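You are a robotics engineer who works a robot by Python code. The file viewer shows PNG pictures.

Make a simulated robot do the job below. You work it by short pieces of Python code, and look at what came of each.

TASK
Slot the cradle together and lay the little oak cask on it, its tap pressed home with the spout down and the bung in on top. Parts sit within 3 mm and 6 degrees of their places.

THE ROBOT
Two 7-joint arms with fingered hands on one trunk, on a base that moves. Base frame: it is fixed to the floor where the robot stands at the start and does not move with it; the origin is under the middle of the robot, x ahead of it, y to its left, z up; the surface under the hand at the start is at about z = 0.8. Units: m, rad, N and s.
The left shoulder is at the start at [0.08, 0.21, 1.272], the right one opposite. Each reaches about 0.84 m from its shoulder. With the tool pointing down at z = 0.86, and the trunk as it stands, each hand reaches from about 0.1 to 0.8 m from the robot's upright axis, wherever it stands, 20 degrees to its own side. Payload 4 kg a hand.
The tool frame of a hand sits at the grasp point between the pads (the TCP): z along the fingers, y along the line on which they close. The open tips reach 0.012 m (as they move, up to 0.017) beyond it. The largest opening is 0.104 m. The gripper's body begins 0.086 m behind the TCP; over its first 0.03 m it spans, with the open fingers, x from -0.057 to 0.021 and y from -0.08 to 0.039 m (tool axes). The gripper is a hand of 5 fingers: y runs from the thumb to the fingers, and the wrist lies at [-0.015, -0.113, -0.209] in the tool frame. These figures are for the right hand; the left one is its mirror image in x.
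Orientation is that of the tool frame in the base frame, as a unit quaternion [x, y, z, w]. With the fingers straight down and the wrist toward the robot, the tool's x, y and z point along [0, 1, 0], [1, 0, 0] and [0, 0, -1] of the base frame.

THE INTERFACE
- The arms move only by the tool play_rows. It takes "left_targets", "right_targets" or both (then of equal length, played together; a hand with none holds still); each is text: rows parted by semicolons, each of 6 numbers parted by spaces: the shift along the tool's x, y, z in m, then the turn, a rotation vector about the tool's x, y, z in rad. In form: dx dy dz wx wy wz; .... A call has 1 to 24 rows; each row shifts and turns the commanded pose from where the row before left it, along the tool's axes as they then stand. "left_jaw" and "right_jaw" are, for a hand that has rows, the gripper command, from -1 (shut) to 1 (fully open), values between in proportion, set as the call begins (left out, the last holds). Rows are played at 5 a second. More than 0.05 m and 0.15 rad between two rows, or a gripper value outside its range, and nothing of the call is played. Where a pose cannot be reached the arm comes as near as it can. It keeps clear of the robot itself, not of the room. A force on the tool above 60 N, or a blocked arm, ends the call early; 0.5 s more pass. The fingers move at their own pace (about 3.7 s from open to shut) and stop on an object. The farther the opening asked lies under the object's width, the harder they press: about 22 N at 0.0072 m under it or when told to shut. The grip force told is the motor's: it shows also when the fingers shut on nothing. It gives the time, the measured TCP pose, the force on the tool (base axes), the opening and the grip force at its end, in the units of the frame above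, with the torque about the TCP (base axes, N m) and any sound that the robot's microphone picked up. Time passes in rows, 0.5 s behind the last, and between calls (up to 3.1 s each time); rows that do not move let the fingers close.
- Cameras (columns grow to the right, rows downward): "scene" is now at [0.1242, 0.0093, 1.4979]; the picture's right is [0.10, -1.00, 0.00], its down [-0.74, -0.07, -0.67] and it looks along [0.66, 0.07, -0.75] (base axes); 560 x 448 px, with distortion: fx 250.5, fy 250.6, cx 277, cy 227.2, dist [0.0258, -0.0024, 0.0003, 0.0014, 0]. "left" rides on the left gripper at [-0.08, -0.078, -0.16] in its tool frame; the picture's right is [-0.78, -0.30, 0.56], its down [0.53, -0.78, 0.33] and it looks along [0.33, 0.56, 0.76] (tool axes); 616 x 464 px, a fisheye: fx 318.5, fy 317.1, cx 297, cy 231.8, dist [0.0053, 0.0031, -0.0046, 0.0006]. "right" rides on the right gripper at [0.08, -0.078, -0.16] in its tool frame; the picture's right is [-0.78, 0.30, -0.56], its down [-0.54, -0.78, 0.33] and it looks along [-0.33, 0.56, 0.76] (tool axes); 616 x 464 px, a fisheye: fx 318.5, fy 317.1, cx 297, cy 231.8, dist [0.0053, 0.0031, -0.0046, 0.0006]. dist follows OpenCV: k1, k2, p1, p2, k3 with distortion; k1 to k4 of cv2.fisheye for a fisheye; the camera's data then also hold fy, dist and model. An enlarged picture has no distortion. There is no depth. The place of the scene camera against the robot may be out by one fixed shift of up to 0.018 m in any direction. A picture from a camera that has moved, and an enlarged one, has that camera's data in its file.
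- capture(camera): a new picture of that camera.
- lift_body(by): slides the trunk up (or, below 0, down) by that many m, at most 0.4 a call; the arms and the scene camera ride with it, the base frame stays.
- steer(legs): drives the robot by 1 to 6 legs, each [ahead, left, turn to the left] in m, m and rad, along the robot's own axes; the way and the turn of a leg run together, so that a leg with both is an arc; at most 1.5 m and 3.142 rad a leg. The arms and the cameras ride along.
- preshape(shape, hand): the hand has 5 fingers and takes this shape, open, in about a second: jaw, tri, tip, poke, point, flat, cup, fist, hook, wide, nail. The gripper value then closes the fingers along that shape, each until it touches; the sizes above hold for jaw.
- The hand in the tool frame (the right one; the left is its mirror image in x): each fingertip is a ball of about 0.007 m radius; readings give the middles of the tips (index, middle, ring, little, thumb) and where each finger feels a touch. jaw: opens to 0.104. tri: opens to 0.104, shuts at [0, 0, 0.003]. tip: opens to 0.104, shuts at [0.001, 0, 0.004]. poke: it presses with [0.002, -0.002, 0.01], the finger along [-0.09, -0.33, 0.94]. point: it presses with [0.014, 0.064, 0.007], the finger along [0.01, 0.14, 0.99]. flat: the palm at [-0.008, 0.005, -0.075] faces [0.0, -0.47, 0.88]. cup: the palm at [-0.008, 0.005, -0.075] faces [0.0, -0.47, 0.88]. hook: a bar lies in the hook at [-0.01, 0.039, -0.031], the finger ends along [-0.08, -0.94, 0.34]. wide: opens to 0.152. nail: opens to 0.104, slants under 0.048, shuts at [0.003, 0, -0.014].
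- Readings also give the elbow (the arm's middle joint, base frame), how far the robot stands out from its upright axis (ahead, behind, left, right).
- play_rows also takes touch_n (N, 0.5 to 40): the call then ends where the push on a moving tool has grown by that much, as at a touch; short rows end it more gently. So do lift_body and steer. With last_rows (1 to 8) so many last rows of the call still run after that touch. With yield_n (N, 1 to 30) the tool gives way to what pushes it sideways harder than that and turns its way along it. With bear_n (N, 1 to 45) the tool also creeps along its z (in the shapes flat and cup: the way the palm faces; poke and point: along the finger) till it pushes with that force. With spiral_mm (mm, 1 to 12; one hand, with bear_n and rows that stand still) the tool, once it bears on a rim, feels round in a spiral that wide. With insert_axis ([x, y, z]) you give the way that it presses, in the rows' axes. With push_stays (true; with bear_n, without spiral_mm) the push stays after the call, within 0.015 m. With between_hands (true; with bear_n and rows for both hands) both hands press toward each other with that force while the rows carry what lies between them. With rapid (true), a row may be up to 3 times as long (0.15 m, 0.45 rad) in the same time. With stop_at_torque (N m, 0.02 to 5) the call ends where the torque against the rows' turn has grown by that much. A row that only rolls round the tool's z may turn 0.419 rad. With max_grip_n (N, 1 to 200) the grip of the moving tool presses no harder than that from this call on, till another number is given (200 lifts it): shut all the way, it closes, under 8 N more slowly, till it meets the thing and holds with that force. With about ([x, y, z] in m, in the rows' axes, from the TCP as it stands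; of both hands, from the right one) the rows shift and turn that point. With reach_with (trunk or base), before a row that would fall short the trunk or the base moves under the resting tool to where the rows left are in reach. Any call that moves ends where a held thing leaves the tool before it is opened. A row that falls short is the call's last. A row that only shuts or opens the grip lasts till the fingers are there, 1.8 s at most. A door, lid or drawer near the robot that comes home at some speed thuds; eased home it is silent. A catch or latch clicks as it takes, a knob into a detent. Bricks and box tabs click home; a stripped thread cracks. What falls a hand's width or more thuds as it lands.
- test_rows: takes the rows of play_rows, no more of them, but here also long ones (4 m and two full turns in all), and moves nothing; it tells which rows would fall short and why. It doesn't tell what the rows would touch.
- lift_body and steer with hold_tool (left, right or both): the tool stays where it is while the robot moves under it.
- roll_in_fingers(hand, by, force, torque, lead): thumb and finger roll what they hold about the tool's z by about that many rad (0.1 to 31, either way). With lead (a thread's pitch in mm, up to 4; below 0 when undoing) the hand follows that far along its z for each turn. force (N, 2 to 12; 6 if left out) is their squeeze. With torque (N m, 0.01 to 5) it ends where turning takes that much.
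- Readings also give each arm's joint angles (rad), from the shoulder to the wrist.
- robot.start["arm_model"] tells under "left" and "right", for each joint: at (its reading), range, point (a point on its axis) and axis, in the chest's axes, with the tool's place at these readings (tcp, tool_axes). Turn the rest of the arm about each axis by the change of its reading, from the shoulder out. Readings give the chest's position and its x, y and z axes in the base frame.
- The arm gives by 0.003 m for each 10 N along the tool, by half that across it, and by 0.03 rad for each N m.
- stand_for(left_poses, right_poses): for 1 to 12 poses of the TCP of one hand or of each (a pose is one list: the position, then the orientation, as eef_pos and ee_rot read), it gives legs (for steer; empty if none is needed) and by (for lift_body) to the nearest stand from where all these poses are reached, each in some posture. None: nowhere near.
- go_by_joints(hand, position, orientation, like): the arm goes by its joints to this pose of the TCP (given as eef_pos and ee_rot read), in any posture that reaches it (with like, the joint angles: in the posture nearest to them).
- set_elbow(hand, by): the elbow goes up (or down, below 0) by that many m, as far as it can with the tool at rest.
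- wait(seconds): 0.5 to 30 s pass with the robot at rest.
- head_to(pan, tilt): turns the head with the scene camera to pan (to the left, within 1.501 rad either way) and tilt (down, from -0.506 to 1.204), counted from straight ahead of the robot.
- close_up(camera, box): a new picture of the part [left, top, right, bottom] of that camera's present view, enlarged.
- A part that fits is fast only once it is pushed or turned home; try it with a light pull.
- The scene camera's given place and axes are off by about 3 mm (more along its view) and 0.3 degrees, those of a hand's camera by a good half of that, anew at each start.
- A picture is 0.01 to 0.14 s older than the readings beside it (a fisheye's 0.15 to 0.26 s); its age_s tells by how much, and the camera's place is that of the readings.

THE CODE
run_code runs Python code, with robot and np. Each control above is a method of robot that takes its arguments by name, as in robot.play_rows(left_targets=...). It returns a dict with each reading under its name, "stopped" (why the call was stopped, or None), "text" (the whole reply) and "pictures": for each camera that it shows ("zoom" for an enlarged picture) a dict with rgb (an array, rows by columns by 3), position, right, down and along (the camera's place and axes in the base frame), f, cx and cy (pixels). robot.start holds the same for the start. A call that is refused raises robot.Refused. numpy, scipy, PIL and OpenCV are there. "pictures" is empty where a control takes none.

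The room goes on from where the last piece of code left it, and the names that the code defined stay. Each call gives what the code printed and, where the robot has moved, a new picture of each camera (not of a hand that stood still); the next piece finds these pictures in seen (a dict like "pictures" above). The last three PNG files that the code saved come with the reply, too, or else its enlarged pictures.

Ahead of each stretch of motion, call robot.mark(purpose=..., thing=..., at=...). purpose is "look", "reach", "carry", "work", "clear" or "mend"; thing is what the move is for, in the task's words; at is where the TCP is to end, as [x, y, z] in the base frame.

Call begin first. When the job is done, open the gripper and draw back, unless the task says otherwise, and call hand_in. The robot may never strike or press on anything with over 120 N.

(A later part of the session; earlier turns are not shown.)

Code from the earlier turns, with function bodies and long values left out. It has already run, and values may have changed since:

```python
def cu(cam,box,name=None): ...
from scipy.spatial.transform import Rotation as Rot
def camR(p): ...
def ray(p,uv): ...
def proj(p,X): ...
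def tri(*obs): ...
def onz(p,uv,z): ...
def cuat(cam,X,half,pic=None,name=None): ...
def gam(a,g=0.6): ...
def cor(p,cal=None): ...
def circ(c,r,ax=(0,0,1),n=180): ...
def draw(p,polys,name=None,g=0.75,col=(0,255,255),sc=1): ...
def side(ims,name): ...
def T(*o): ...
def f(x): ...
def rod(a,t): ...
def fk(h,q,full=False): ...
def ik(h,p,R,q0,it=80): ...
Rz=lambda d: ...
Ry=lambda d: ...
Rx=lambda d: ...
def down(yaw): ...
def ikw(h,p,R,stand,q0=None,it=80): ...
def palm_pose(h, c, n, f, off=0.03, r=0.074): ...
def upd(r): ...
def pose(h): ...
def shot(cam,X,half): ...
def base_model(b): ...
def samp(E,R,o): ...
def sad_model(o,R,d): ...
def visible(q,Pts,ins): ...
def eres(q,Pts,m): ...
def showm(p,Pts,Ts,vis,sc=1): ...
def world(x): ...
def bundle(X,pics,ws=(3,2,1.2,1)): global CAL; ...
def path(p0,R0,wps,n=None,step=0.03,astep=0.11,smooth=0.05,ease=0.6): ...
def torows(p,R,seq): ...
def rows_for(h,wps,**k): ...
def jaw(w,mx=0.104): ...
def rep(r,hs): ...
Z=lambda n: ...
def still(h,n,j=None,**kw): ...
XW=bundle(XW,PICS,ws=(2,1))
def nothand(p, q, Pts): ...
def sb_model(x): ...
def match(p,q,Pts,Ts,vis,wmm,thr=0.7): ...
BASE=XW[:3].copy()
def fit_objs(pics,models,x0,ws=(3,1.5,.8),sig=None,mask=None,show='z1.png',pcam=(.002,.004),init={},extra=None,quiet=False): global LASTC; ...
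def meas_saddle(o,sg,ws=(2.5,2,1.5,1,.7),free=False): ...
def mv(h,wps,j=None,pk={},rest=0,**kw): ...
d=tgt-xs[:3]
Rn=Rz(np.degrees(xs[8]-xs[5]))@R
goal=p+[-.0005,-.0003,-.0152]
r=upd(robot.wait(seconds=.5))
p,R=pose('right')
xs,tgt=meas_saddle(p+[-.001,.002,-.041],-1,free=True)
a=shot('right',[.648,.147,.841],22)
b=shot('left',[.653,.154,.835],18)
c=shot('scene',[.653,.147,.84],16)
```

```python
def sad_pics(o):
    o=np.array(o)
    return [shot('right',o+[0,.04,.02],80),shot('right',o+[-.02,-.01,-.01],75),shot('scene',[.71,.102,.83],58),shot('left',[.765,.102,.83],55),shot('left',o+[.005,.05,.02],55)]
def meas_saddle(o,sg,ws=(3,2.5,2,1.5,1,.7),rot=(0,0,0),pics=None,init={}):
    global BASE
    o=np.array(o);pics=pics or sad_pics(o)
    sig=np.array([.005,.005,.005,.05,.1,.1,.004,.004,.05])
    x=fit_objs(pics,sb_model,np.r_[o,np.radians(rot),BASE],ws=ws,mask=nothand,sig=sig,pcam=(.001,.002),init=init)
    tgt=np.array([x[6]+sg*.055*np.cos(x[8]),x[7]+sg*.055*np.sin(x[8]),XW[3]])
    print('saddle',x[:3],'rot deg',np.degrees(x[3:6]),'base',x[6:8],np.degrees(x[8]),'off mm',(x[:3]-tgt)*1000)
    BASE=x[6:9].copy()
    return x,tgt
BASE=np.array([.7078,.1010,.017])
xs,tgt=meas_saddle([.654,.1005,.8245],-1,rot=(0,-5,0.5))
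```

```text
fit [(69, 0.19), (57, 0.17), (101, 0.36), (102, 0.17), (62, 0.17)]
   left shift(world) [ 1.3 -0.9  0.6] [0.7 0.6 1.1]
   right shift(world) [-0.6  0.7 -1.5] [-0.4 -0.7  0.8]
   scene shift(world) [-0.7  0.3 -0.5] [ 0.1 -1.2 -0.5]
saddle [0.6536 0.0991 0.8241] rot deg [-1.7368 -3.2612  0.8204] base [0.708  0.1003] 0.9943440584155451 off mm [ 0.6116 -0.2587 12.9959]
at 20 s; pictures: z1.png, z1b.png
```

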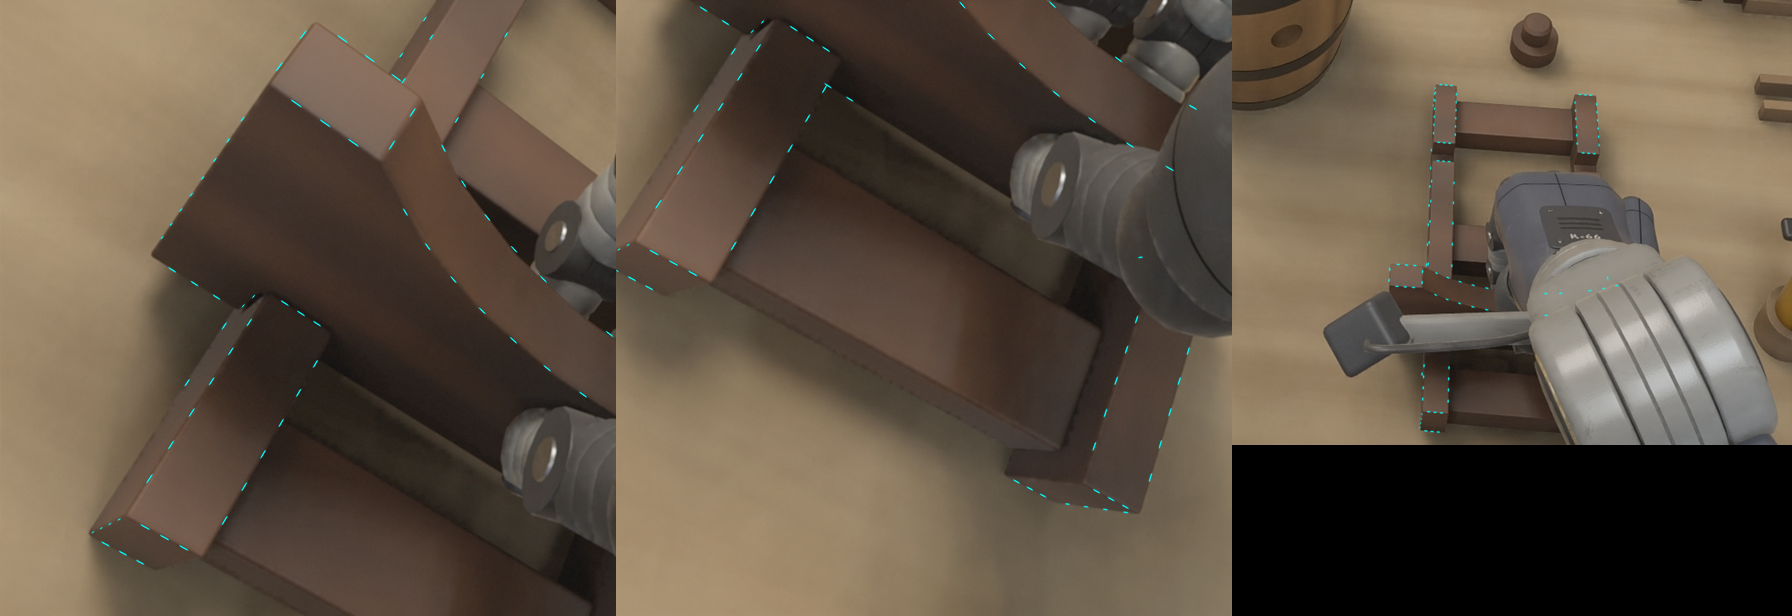

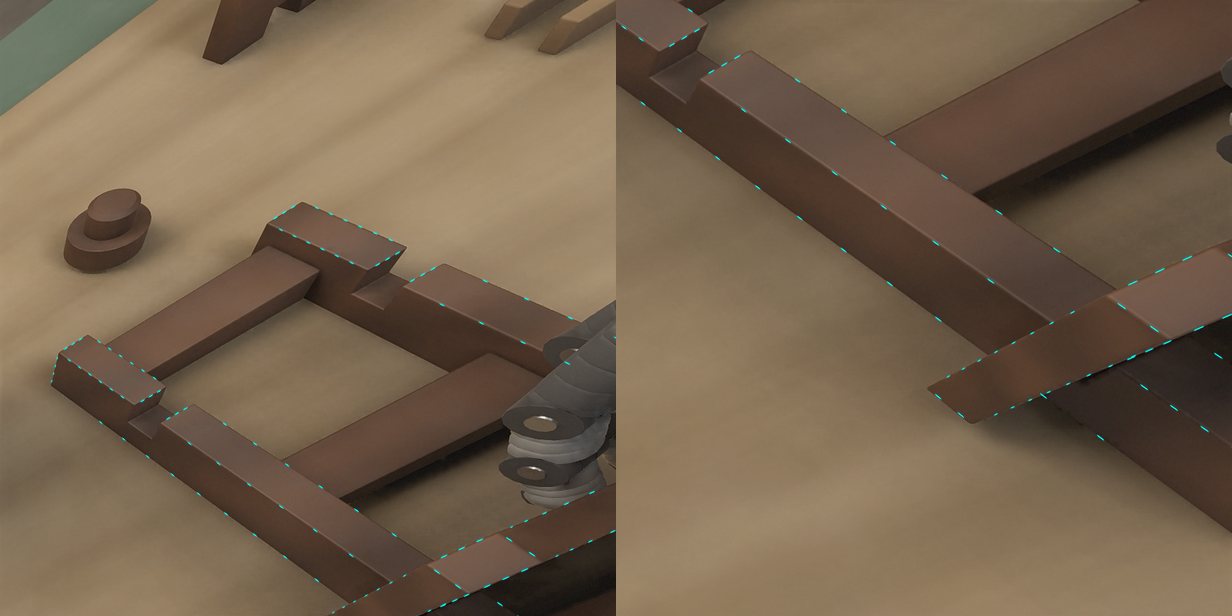

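```python
p,R=pose('right')
Rs=Rot.from_rotvec(xs[3:6]).as_matrix();piv=xs[:3]+Rs@[0,0,.015]
dR=Rz(.3)@Ry(3.2)
p2=piv+dR@(p-piv)+[.0004,.0002,0]
r=mv('right',[(p2,dR@R)],pk=dict(n=3),rest=2)
p,R=pose('right')
xs,tgt=meas_saddle([.6532,.0993,.8241],-1,rot=(-1.7,0,1))
```

```text
t 21.3 stopped: None
right [0.6549 0.0996 0.8659] ypr [4.55 2.92 0.12] F [0.1, 0.3, -0.9] T [-0.04, 0.02, 0.02] w 0.0064 grip 21.7
   tips [[0.0075, 0.0105, 0.0032], [-0.0118, 0.0076, 0.0029], [-0.0245, -0.0041, -0.0649], [-0.0365, -0.0054, -0.0696], [-0.0006, -0.0118, 0.0027]] q [-0.066, 0.023, -0.433, 1.855, -0.23, -1.328, 0.421] elbow [0.3066, -0.0582, 0.9697]
   left_mean force : [-0.35, 0.02, -0.31]
   right_mean force : [-0.24, 0.19, -0.91]
   right_touch : [[0.0078, 0.005, 0.004], [-0.0107, 0.0033, 0.0035], None, None, [-0.0016, -0.0074, 0.0032]]
   right joints allow a turn about the tool's z of : [1.222, -3.84]
fit [(74, 0.16), (58, 0.17), (104, 0.42), (108, 0.21), (69, 0.16)]
   left shift(world) [ 0.8 -0.5  0.1] [ 0.4 -0.4 -0.7]
   right shift(world) [-0.3  0.1 -0.7] [-0.3 -0.6  1.7]
   scene shift(world) [-0.4  0.4  0.1] [-0.2  0.4  0. ]
saddle [0.6528 0.0981 0.8243] rot deg [-2.584   0.5126  1.3443] base [0.7075 0.0997] 1.3170994583353504 off mm [ 0.3005 -0.3859 13.1612]
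at 21 s; pictures: scene, right, z1.png, z1b.png
```

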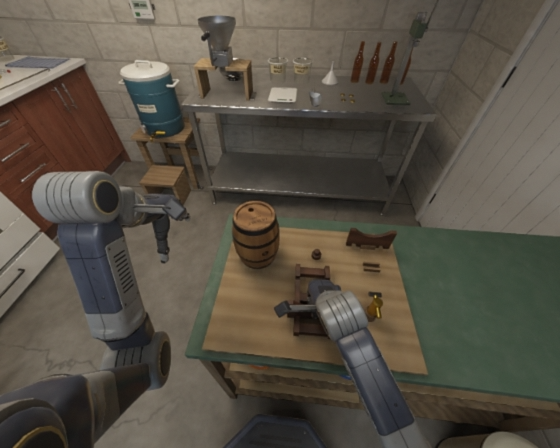

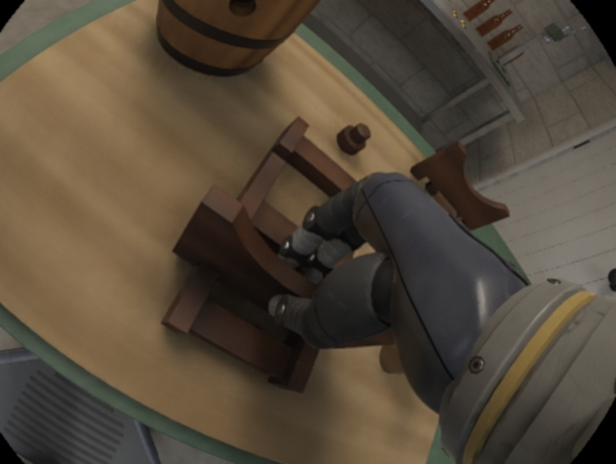

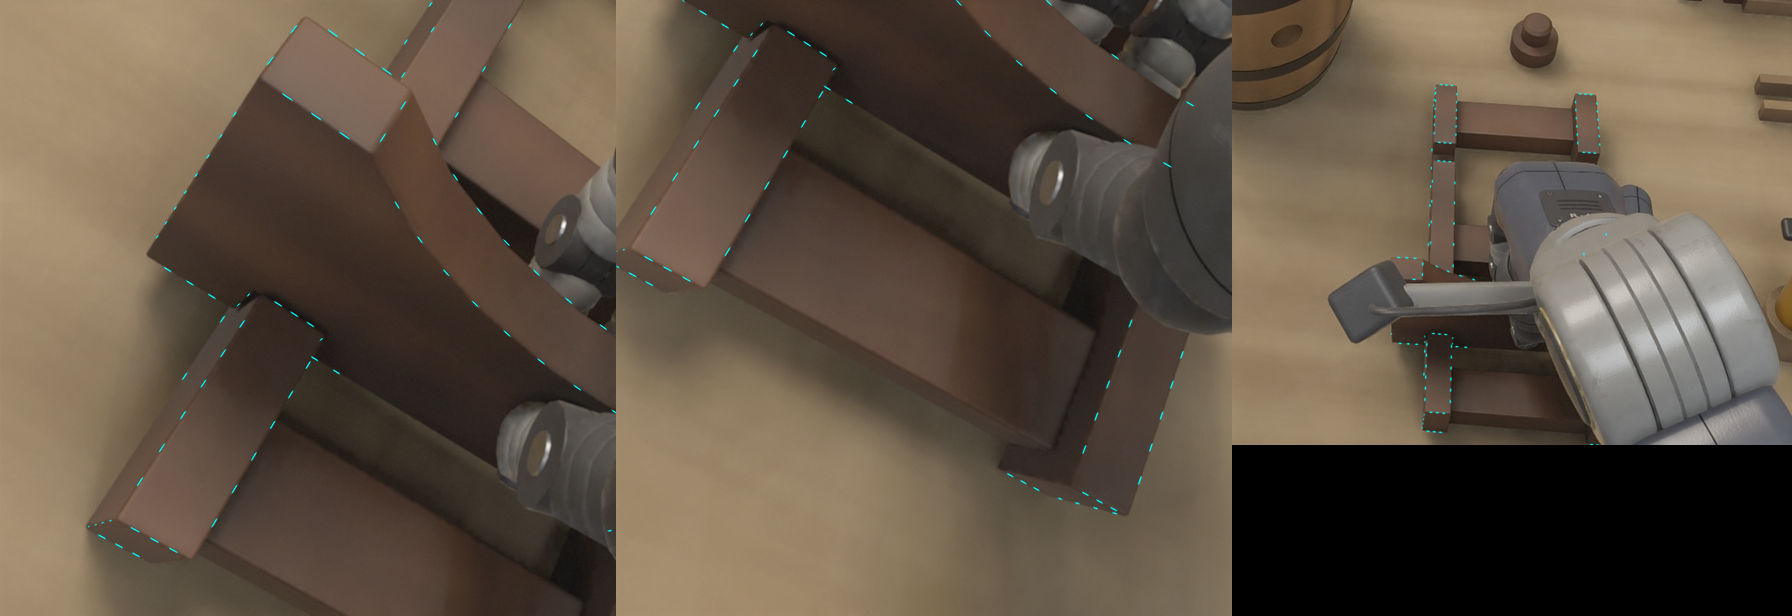

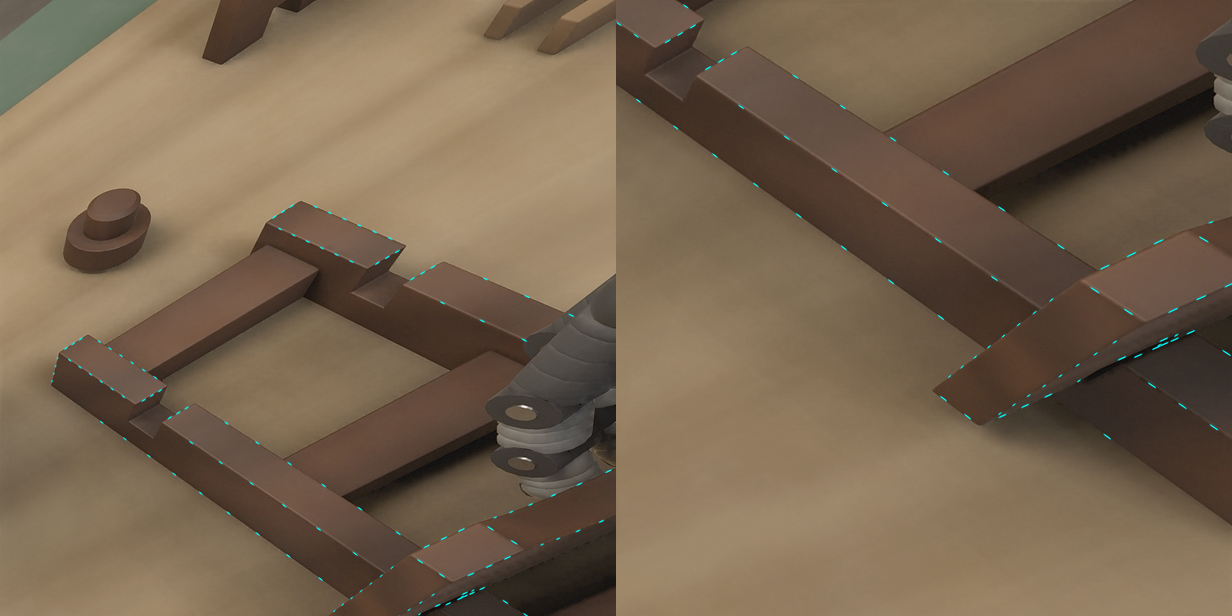

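```python
p,R=pose('right')
Rs=Rot.from_rotvec(xs[3:6]).as_matrix();piv=xs[:3]+Rs@[0,0.045,.015]
dR=Rx(2.6)@Ry(-.4)
p2=piv+dR@(p-piv)+[-.0004,0,0]
r=mv('right',[(p2,dR@R),(p2-[0,0,.014],None)],pk=dict(n=10,smooth=0,ease=.2,astep=.15),touch_n=9)
print(p2)
```

```text
t 23.5 stopped: None
right [0.6558 0.0985 0.8522] ypr [4.43 2.26 2.44] F [0.2, -1.0, 7.0] T [-0.03, 0.04, 0.01] w 0.0065 grip 22.0
   tips [[0.008, 0.0089, 0.0031], [-0.0118, 0.0076, 0.0029], [-0.0245, -0.0041, -0.0649], [-0.0365, -0.0054, -0.0696], [-0.0018, -0.0121, 0.0029]] q [-0.045, -0.019, -0.41, 1.836, -0.195, -1.241, 0.398] elbow [0.2929, -0.0625, 0.9737]
   right_touch : [[0.0095, 0.0053, 0.0038], [-0.0107, 0.0034, 0.0034], None, None, [-0.0017, -0.0084, 0.0035]]
   right joints allow a turn about the tool's z of : [1.396, -3.84]
[0.6543 0.0983 0.8639]
at 24 s; pictures: scene, right
```

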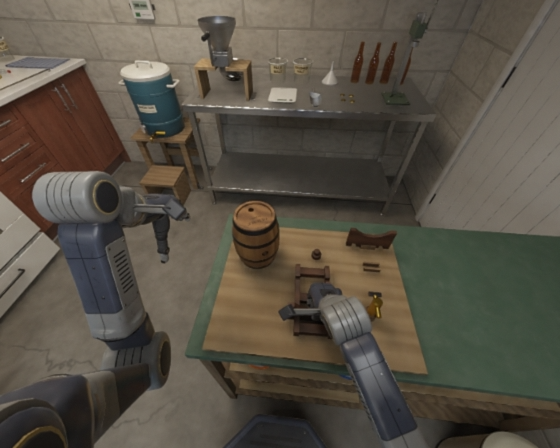

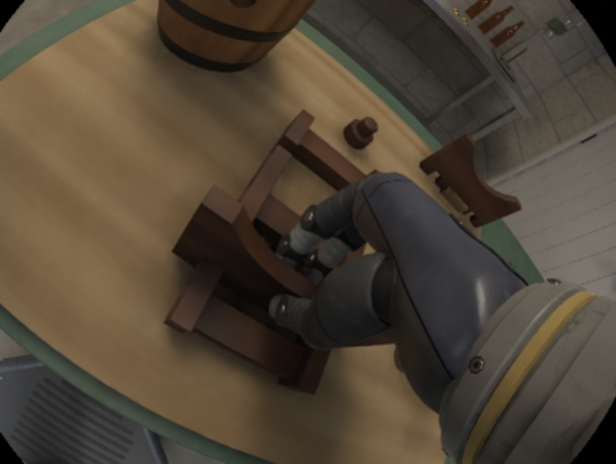

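```python
r=still('right',5,bear_n=18)
xs,tgt=meas_saddle([.6535,.099,.8113],-1,rot=(0,0,1.3))
```

```text
t 24.7 stopped: None
right [0.6556 0.0991 0.8498] ypr [4.59 2.01 2.51] F [-2.3, -1.5, 16.6] T [-0.03, 0.09, -0.02] w 0.0076 grip 21.8
   tips [[0.0088, 0.008, 0.0031], [-0.0119, 0.0074, 0.0017], [-0.0245, -0.0041, -0.0649], [-0.0365, -0.0054, -0.0696], [-0.0018, -0.0126, 0.0027]] q [-0.045, -0.019, -0.408, 1.829, -0.195, -1.227, 0.4] elbow [0.2944, -0.0581, 0.9722]
   left_mean force : [0.15, 0.26, -0.06]
   right_mean force : [-1.14, -1.3, 14.22]
   right_touch : [[0.0088, 0.0049, 0.0027], [-0.0109, 0.003, 0.0025], None, None, [-0.0024, -0.0085, 0.0025]]
   right joints allow a turn about the tool's z of : [1.396, -3.84]
fit [(68, 0.15), (53, 0.17), (107, 0.42), (104, 0.16), (66, 0.16)]
   left shift(world) [0.2 0.  0.9] [-0.1  0.2  0.9]
   right shift(world) [ 0.1 -0.5  0.1] [-1.6 -1.6 -0.5]
   scene shift(world) [-0.3  0.5 -0. ] [0.2 0.1 0.2]
saddle [0.6523 0.0983 0.8121] rot deg [-0.3024  0.1162  1.7276] base [0.7076 0.1001] 1.4209777820264287 off mm [-0.3044 -0.37    0.9706]
at 25 s; pictures: scene, z1.png, z1b.png
```

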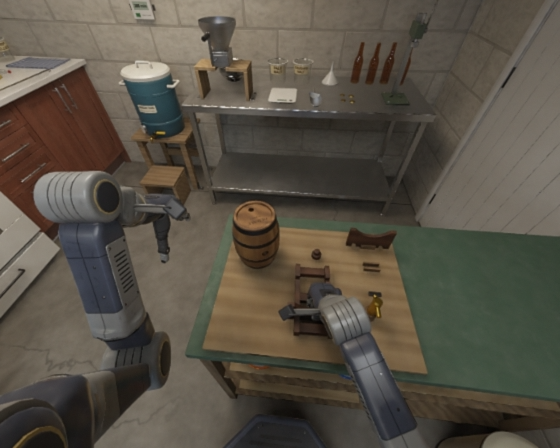

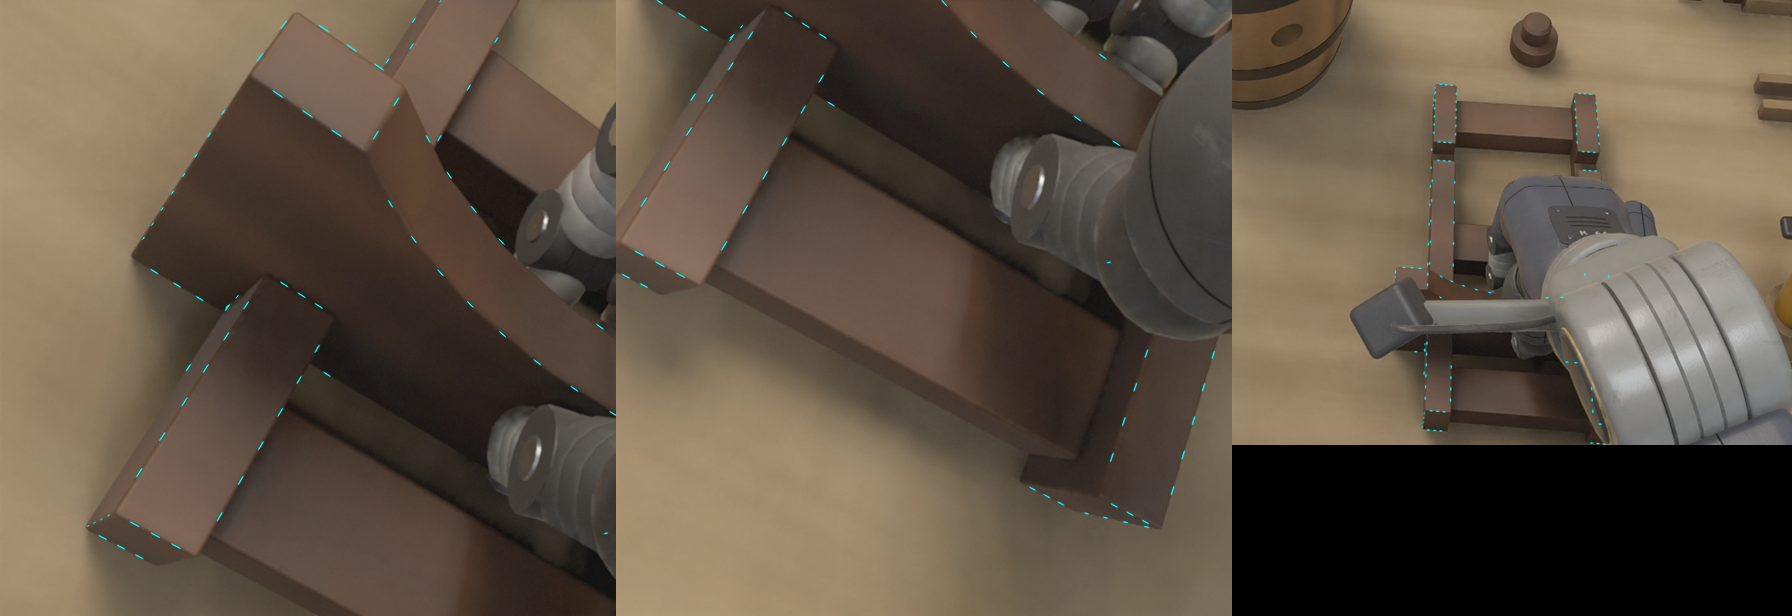

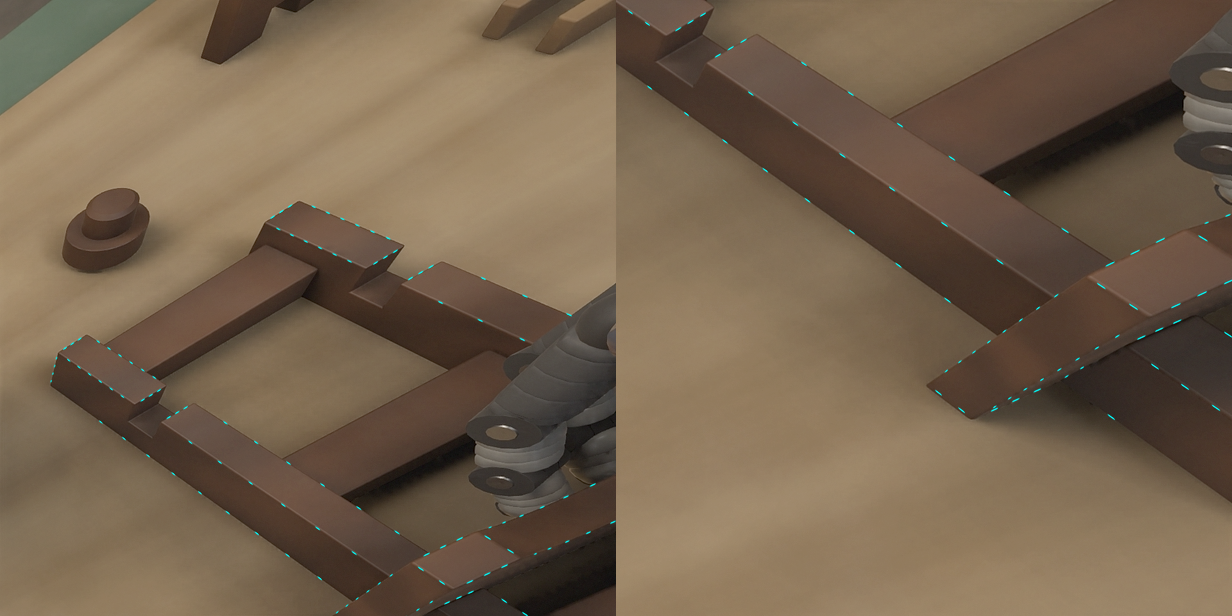

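```python
r=upd(robot.wait(seconds=.5));rep(r,['right'])
p,R=pose('right');fz=r['right_mean force'][2]
r=mv('right',[(p+[0,0,.003+max(0,fz)*.0003],None)],pk=dict(n=3),rest=3)
xs,tgt=meas_saddle([.6525,.0985,.8135],-1,rot=(0,0,1.6))
```

```text
t 25.2 stopped: None
right [0.656  0.0986 0.8502] ypr [4.35 2.08 2.75] F [-3.4, 0.6, 15.3] T [-0.02, 0.08, -0.1] w 0.006 grip 21.7
   tips [[0.0075, 0.0069, 0.0034], [-0.0059, 0.0075, 0.003], [-0.0245, -0.0041, -0.0649], [-0.0365, -0.0054, -0.0696], [-0.0036, -0.0132, 0.0025]] q [-0.045, -0.019, -0.408, 1.827, -0.195, -1.227, 0.401] elbow [0.2944, -0.0581, 0.9722]
   left_mean force : [0.01, 0.02, -0.26]
   right_mean force : [-1.48, -1.24, 15.37]
   right_touch : [[0.0082, 0.0041, 0.0025], [-0.0058, 0.0029, 0.0034], None, None, [-0.0029, -0.0096, 0.0034]]
t 26.7 stopped: None
right [0.6545 0.0991 0.8514] ypr [4.19 2.25 2.76] F [0.8, -0.1, 2.4] T [0.03, -0.07, -0.04] w 0.0065 grip 21.4
   tips [[0.0078, 0.0092, 0.0027], [-0.0105, 0.0089, 0.0045], [-0.0245, -0.0041, -0.0649], [-0.0365, -0.0054, -0.0696], [-0.0025, -0.0116, 0.0034]] q [-0.047, -0.026, -0.408, 1.838, -0.197, -1.234, 0.405] elbow [0.2934, -0.0582, 0.9737]
   left_mean force : [0.0, -0.13, 0.11]
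   right_mean force : [0.94, 0.17, 1.74]
   right_touch : [[0.0083, 0.0051, 0.0031], [-0.0098, 0.0044, 0.0033], None, None, [-0.0032, -0.007, 0.0023]]
   right joints allow a turn about the tool's z of : [1.222, -3.84]
fit [(71, 0.18), (54, 0.17), (111, 0.34), (104, 0.14), (65, 0.13)]
   left shift(world) [ 1.1 -0.7  0.3] [ 0.8 -0.7  0.9]
   right shift(world) [-0.7  0.6 -0.2] [-1.1 -0.9  0.1]
   scene shift(world) [-0.4  0.1 -0.1] [-0.6 -0.2  0.1]
saddle [0.6519 0.0972 0.812 ] rot deg [-0.252   0.5245  2.6701] base [0.7073 0.0994] 2.224460599335198 off mm [-0.3862 -0.0675  0.8918]
at 27 s; pictures: scene, z1.png, z1b.png
```

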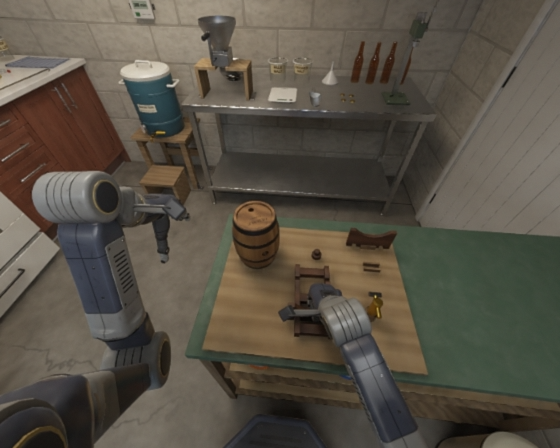

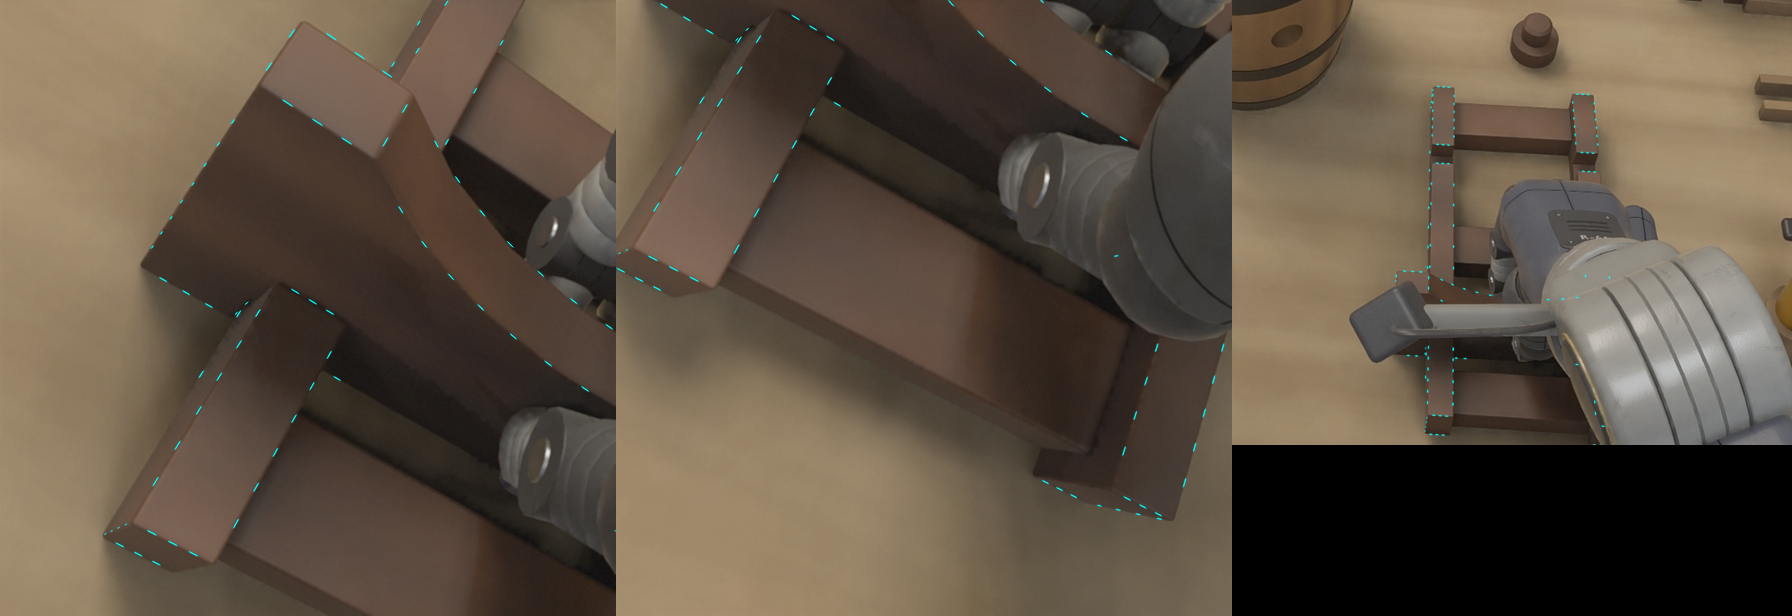

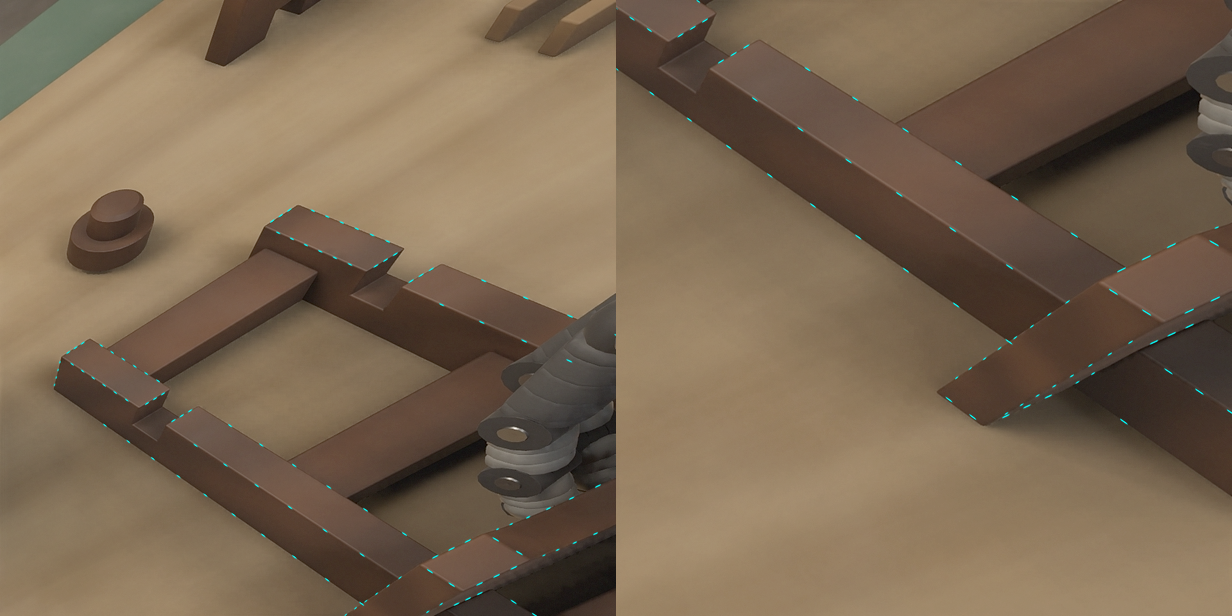

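```python
p,R=pose('right')
r=mv('right',[(p+[0,0,.004],None)],pk=dict(n=2),rest=3,max_grip_n=12)
xs,tgt=meas_saddle([.652,.0972,.814],-1,rot=(0,0,2.5))
```

```text
t 27.8 stopped: None
right [0.6534 0.1    0.8536] ypr [4.35 2.49 2.69] F [1.1, 0.2, 0.0] T [0.02, 0.01, 0.02] w 0.0066 grip 12.3
   tips [[0.0079, 0.0103, 0.0033], [-0.0092, 0.0098, 0.0035], [-0.0245, -0.0041, -0.0649], [-0.0365, -0.0054, -0.0696], [-0.002, -0.012, 0.003]] q [-0.047, -0.023, -0.41, 1.847, -0.195, -1.246, 0.403] elbow [0.294, -0.0606, 0.9722]
   left_mean force : [0.17, 0.21, -0.12]
   right_mean force : [0.41, 0.07, -0.67]
   right_touch : [[0.0087, 0.0049, 0.0033], [-0.0093, 0.0042, 0.0038], None, None, [-0.0014, -0.0063, 0.0022]]
   right joints allow a turn about the tool's z of : [1.222, -3.84]
fit [(71, 0.17), (53, 0.19), (109, 0.34), (104, 0.17), (66, 0.14)]
   left shift(world) [ 0.6 -1.1  0.2] [ 0.6 -0.7  0.9]
   right shift(world) [0.1 1.  0.1] [-0.7 -0.6 -0. ]
   scene shift(world) [-0.5  0.1  0.1] [-0.9  0.4 -0.2]
saddle [0.6499 0.0975 0.8141] rot deg [-0.5418  2.2132  2.2756] base [0.7061 0.0991] 2.20460277640867 off mm [-1.1755  0.5459  2.9701]
at 28 s; pictures: scene, z1.png, z1b.png
```

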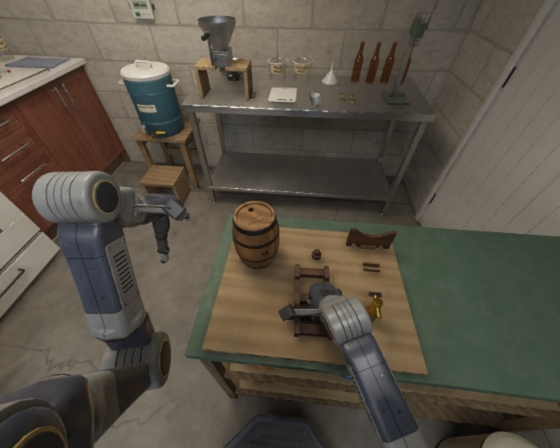

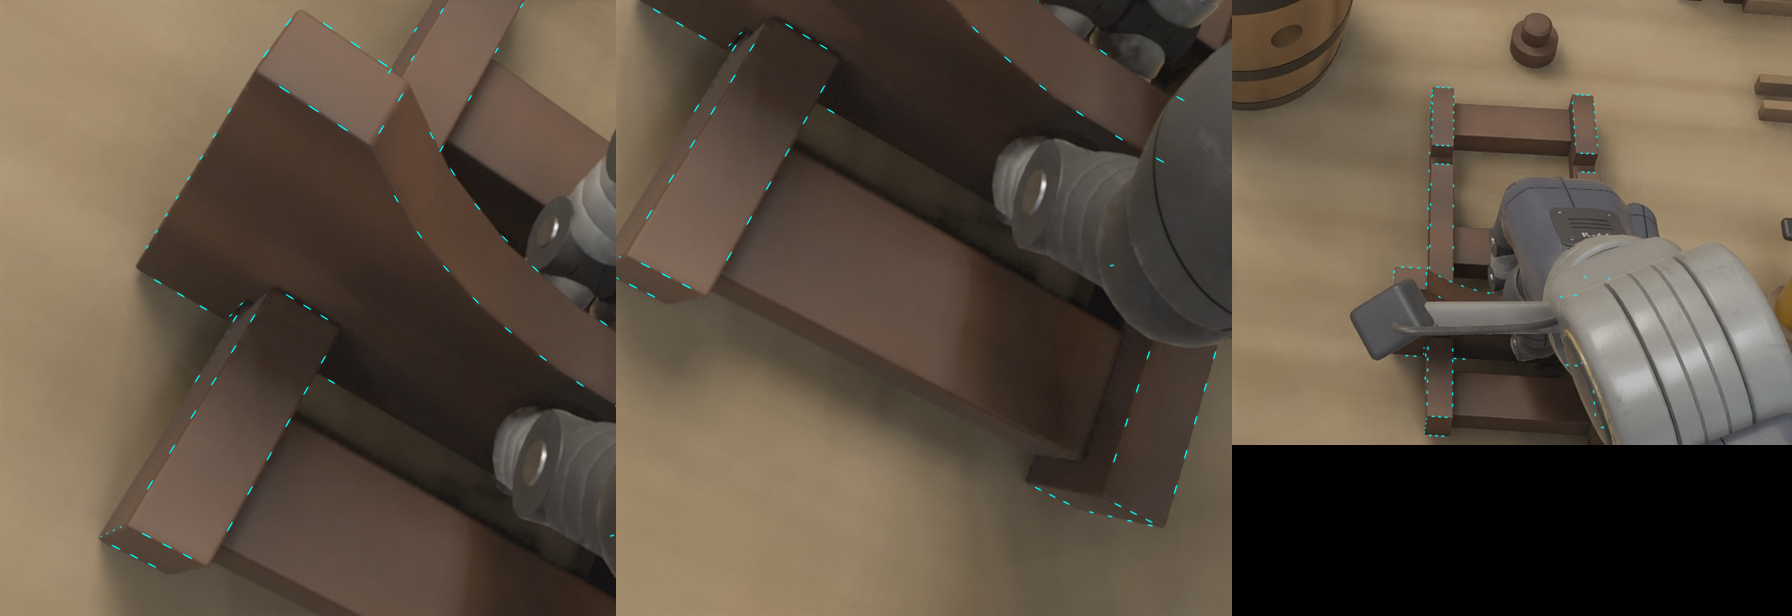

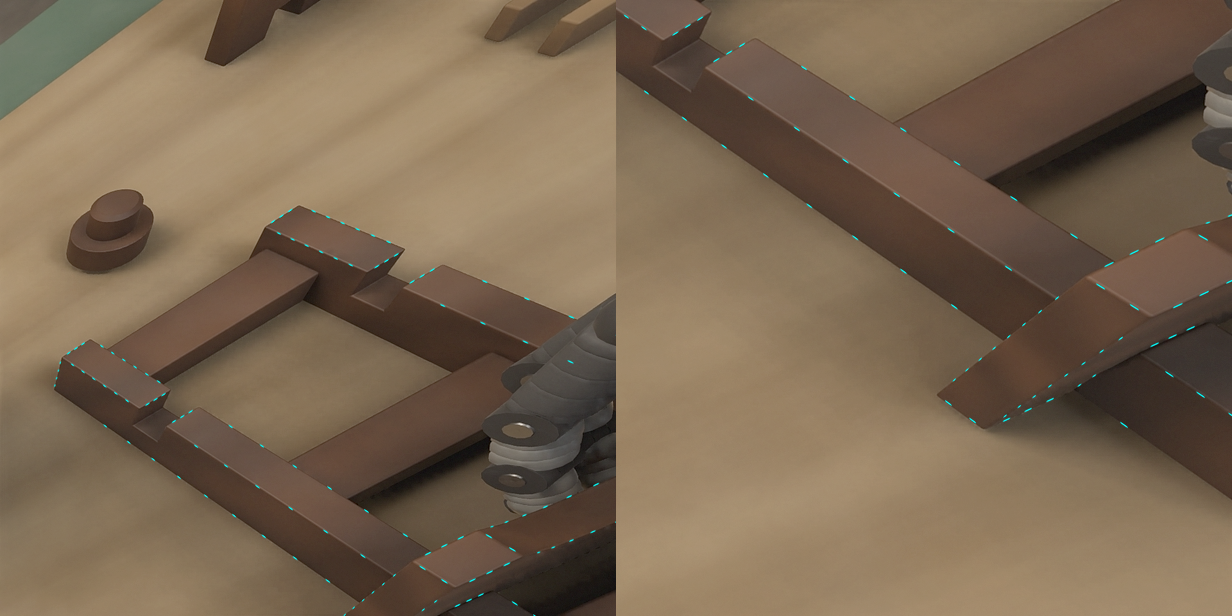

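```python
def notch_model(x):
    b=base_model(np.r_[x[:3],XW[3:10]]);E=[];R=Rz(np.degrees(x[2]));W=XW[5];t=XW[6];h=x[3];nw=XW[9]
    for s in (-1,1):
        ya,yb=s*W/2,s*(W/2-t)
        for yy in (ya,yb):E.append(((.055-nw/2,yy,h),(.055+nw/2,yy,h),8))
    P_,T_=samp(E,R,[x[0],x[1],XW[3]])
    b2=base_model(np.r_[x[:3],XW[3]-.002,XW[4:10]])
    return np.vstack([b[0],P_]),np.vstack([b[1],T_]),[b2[2]]
pics=[shot('left',[.76,.148,.83],25),shot('left',[.763,.056,.83],25),shot('right',[.76,.148,.83],30)]
x=fit_objs(pics,notch_model,np.r_[BASE,.015],ws=(2,1.2,.7),sig=np.array([.001,.001,.005,.01]))
print(x,XW[7])
```

```text
fit [(50, 0.08), (43, 0.09), (42, 0.11)]
   left shift(world) [ 0.6 -0.9  0.3] [0.2 0.1 1.7]
   right shift(world) [-0.1  1.3  0.4] [-1.  -0.1 -1.5]
[0.7059 0.099  0.0397 0.0143] 0.029547873370964216
at 28 s; pictures: z1.png
```

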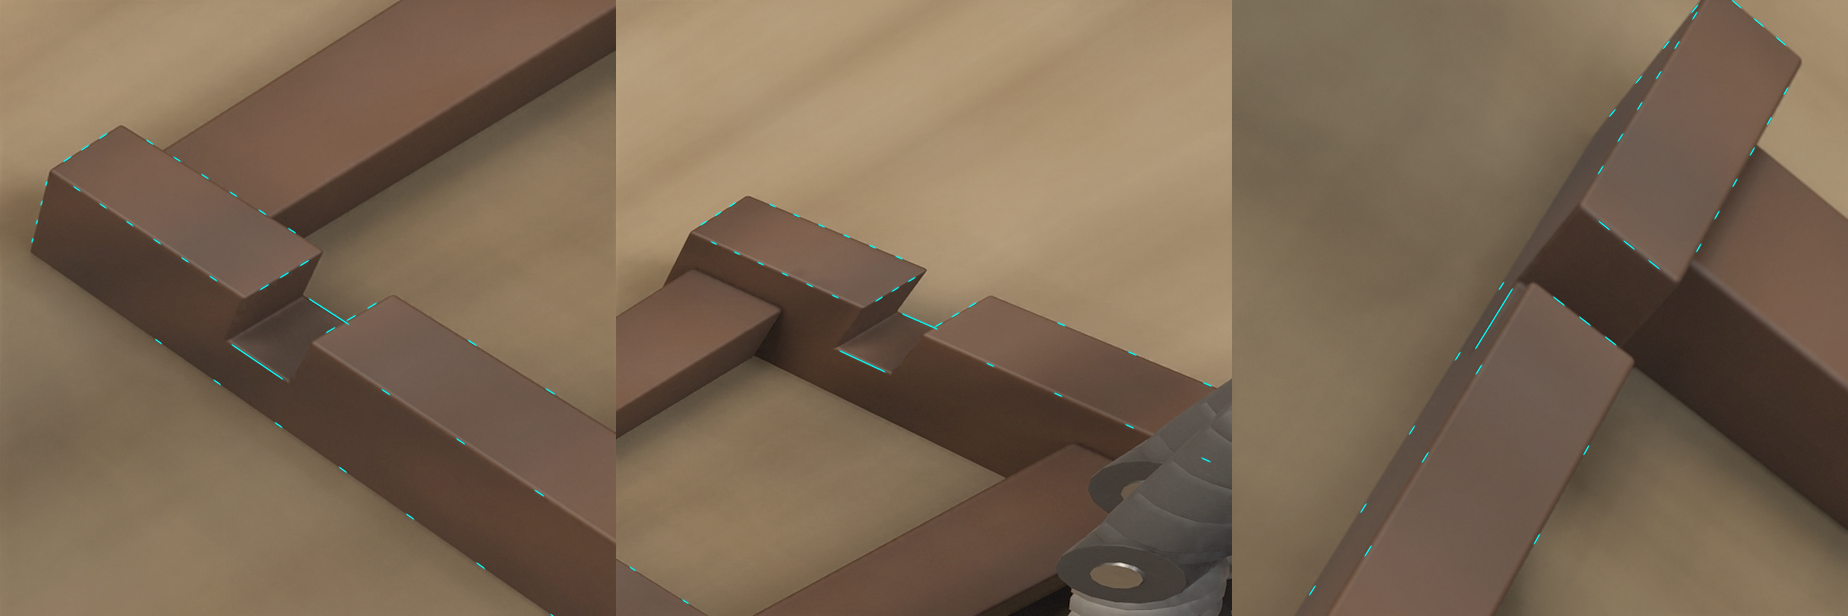

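```python
p,R=pose('right')
robot.mark(purpose='work',thing='near cradle saddle',at=(p-[0,0,.004]).tolist())
r=mv('right',[(p+[0,-.0005,-.016],Ry(-1.5)@R)],pk=dict(n=6),max_grip_n=200,touch_n=27)
r=upd(robot.wait(seconds=.5));rep(r,['right'])
xs,tgt=meas_saddle([.651,.097,.8112],-1,rot=(0,0,2.2))
a=shot('right',[.644,.152,.812],20);b=shot('left',[.65,.16,.812],14);c=shot('scene',[.645,.15,.812],14)
side([gam(q['rgb'],.5) for q in (a,b,c)],'z3.png')
```

```text
t 29.5 stopped: None
right [0.6534 0.0991 0.8476] ypr [4.31 0.54 2.94] F [-2.9, -2.5, 16.9] T [-0.03, 0.05, -0.01] w 0.0064 grip 22.2
   tips [[0.0095, 0.008, 0.0034], [-0.0089, 0.0084, 0.0026], [-0.0245, -0.0041, -0.0649], [-0.0365, -0.0054, -0.0696], [-0.0009, -0.0128, 0.0023]] q [-0.045, -0.049, -0.405, 1.831, -0.211, -1.176, 0.401] elbow [0.2828, -0.0607, 0.9724]
   right_touch : [[0.0086, 0.0037, 0.003], [-0.0094, 0.0025, 0.0027], None, None, [-0.0002, -0.0069, 0.0035]]
   right joints allow a turn about the tool's z of : [1.396, -3.84]
t 30.0 stopped: None
right [0.6534 0.0991 0.8472] ypr [4.31 0.7  2.95] F [-3.0, -2.1, 16.5] T [0.0, 0.09, -0.01] w 0.0066 grip 21.8
   tips [[0.0095, 0.008, 0.0034], [-0.0089, 0.0084, 0.0026], [-0.0245, -0.0041, -0.0649], [-0.0365, -0.0054, -0.0696], [-0.0009, -0.0128, 0.0023]] q [-0.044, -0.051, -0.405, 1.829, -0.211, -1.176, 0.403] elbow [0.2828, -0.0607, 0.9724]
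   left_mean force : [-0.5, 0.09, -0.05]
   right_mean force : [-3.57, -2.77, 16.78]
   right_touch : [[0.0088, 0.0029, 0.0035], [-0.0084, 0.0027, 0.002], None, None, [-0.0008, -0.0086, 0.0024]]
fit [(67, 0.17), (50, 0.14), (105, 0.35), (102, 0.16), (65, 0.14)]
   left shift(world) [ 0.2 -0.5  0.5] [-0.  -0.2  0.3]
   right shift(world) [0.4 0.2 0.1] [-0.3 -1.1  0.2]
   scene shift(world) [-0.5  0.2 -0.1] [-0.6  0.2 -0.1]
saddle [0.6506 0.0979 0.8122] rot deg [-0.313   0.34    1.7738] base [0.7063 0.0995] 2.0986802045073154 off mm [-0.6721  0.3669  1.1129]
at 30 s; pictures: scene, right, z1.png, z1b.png, z3.png
```

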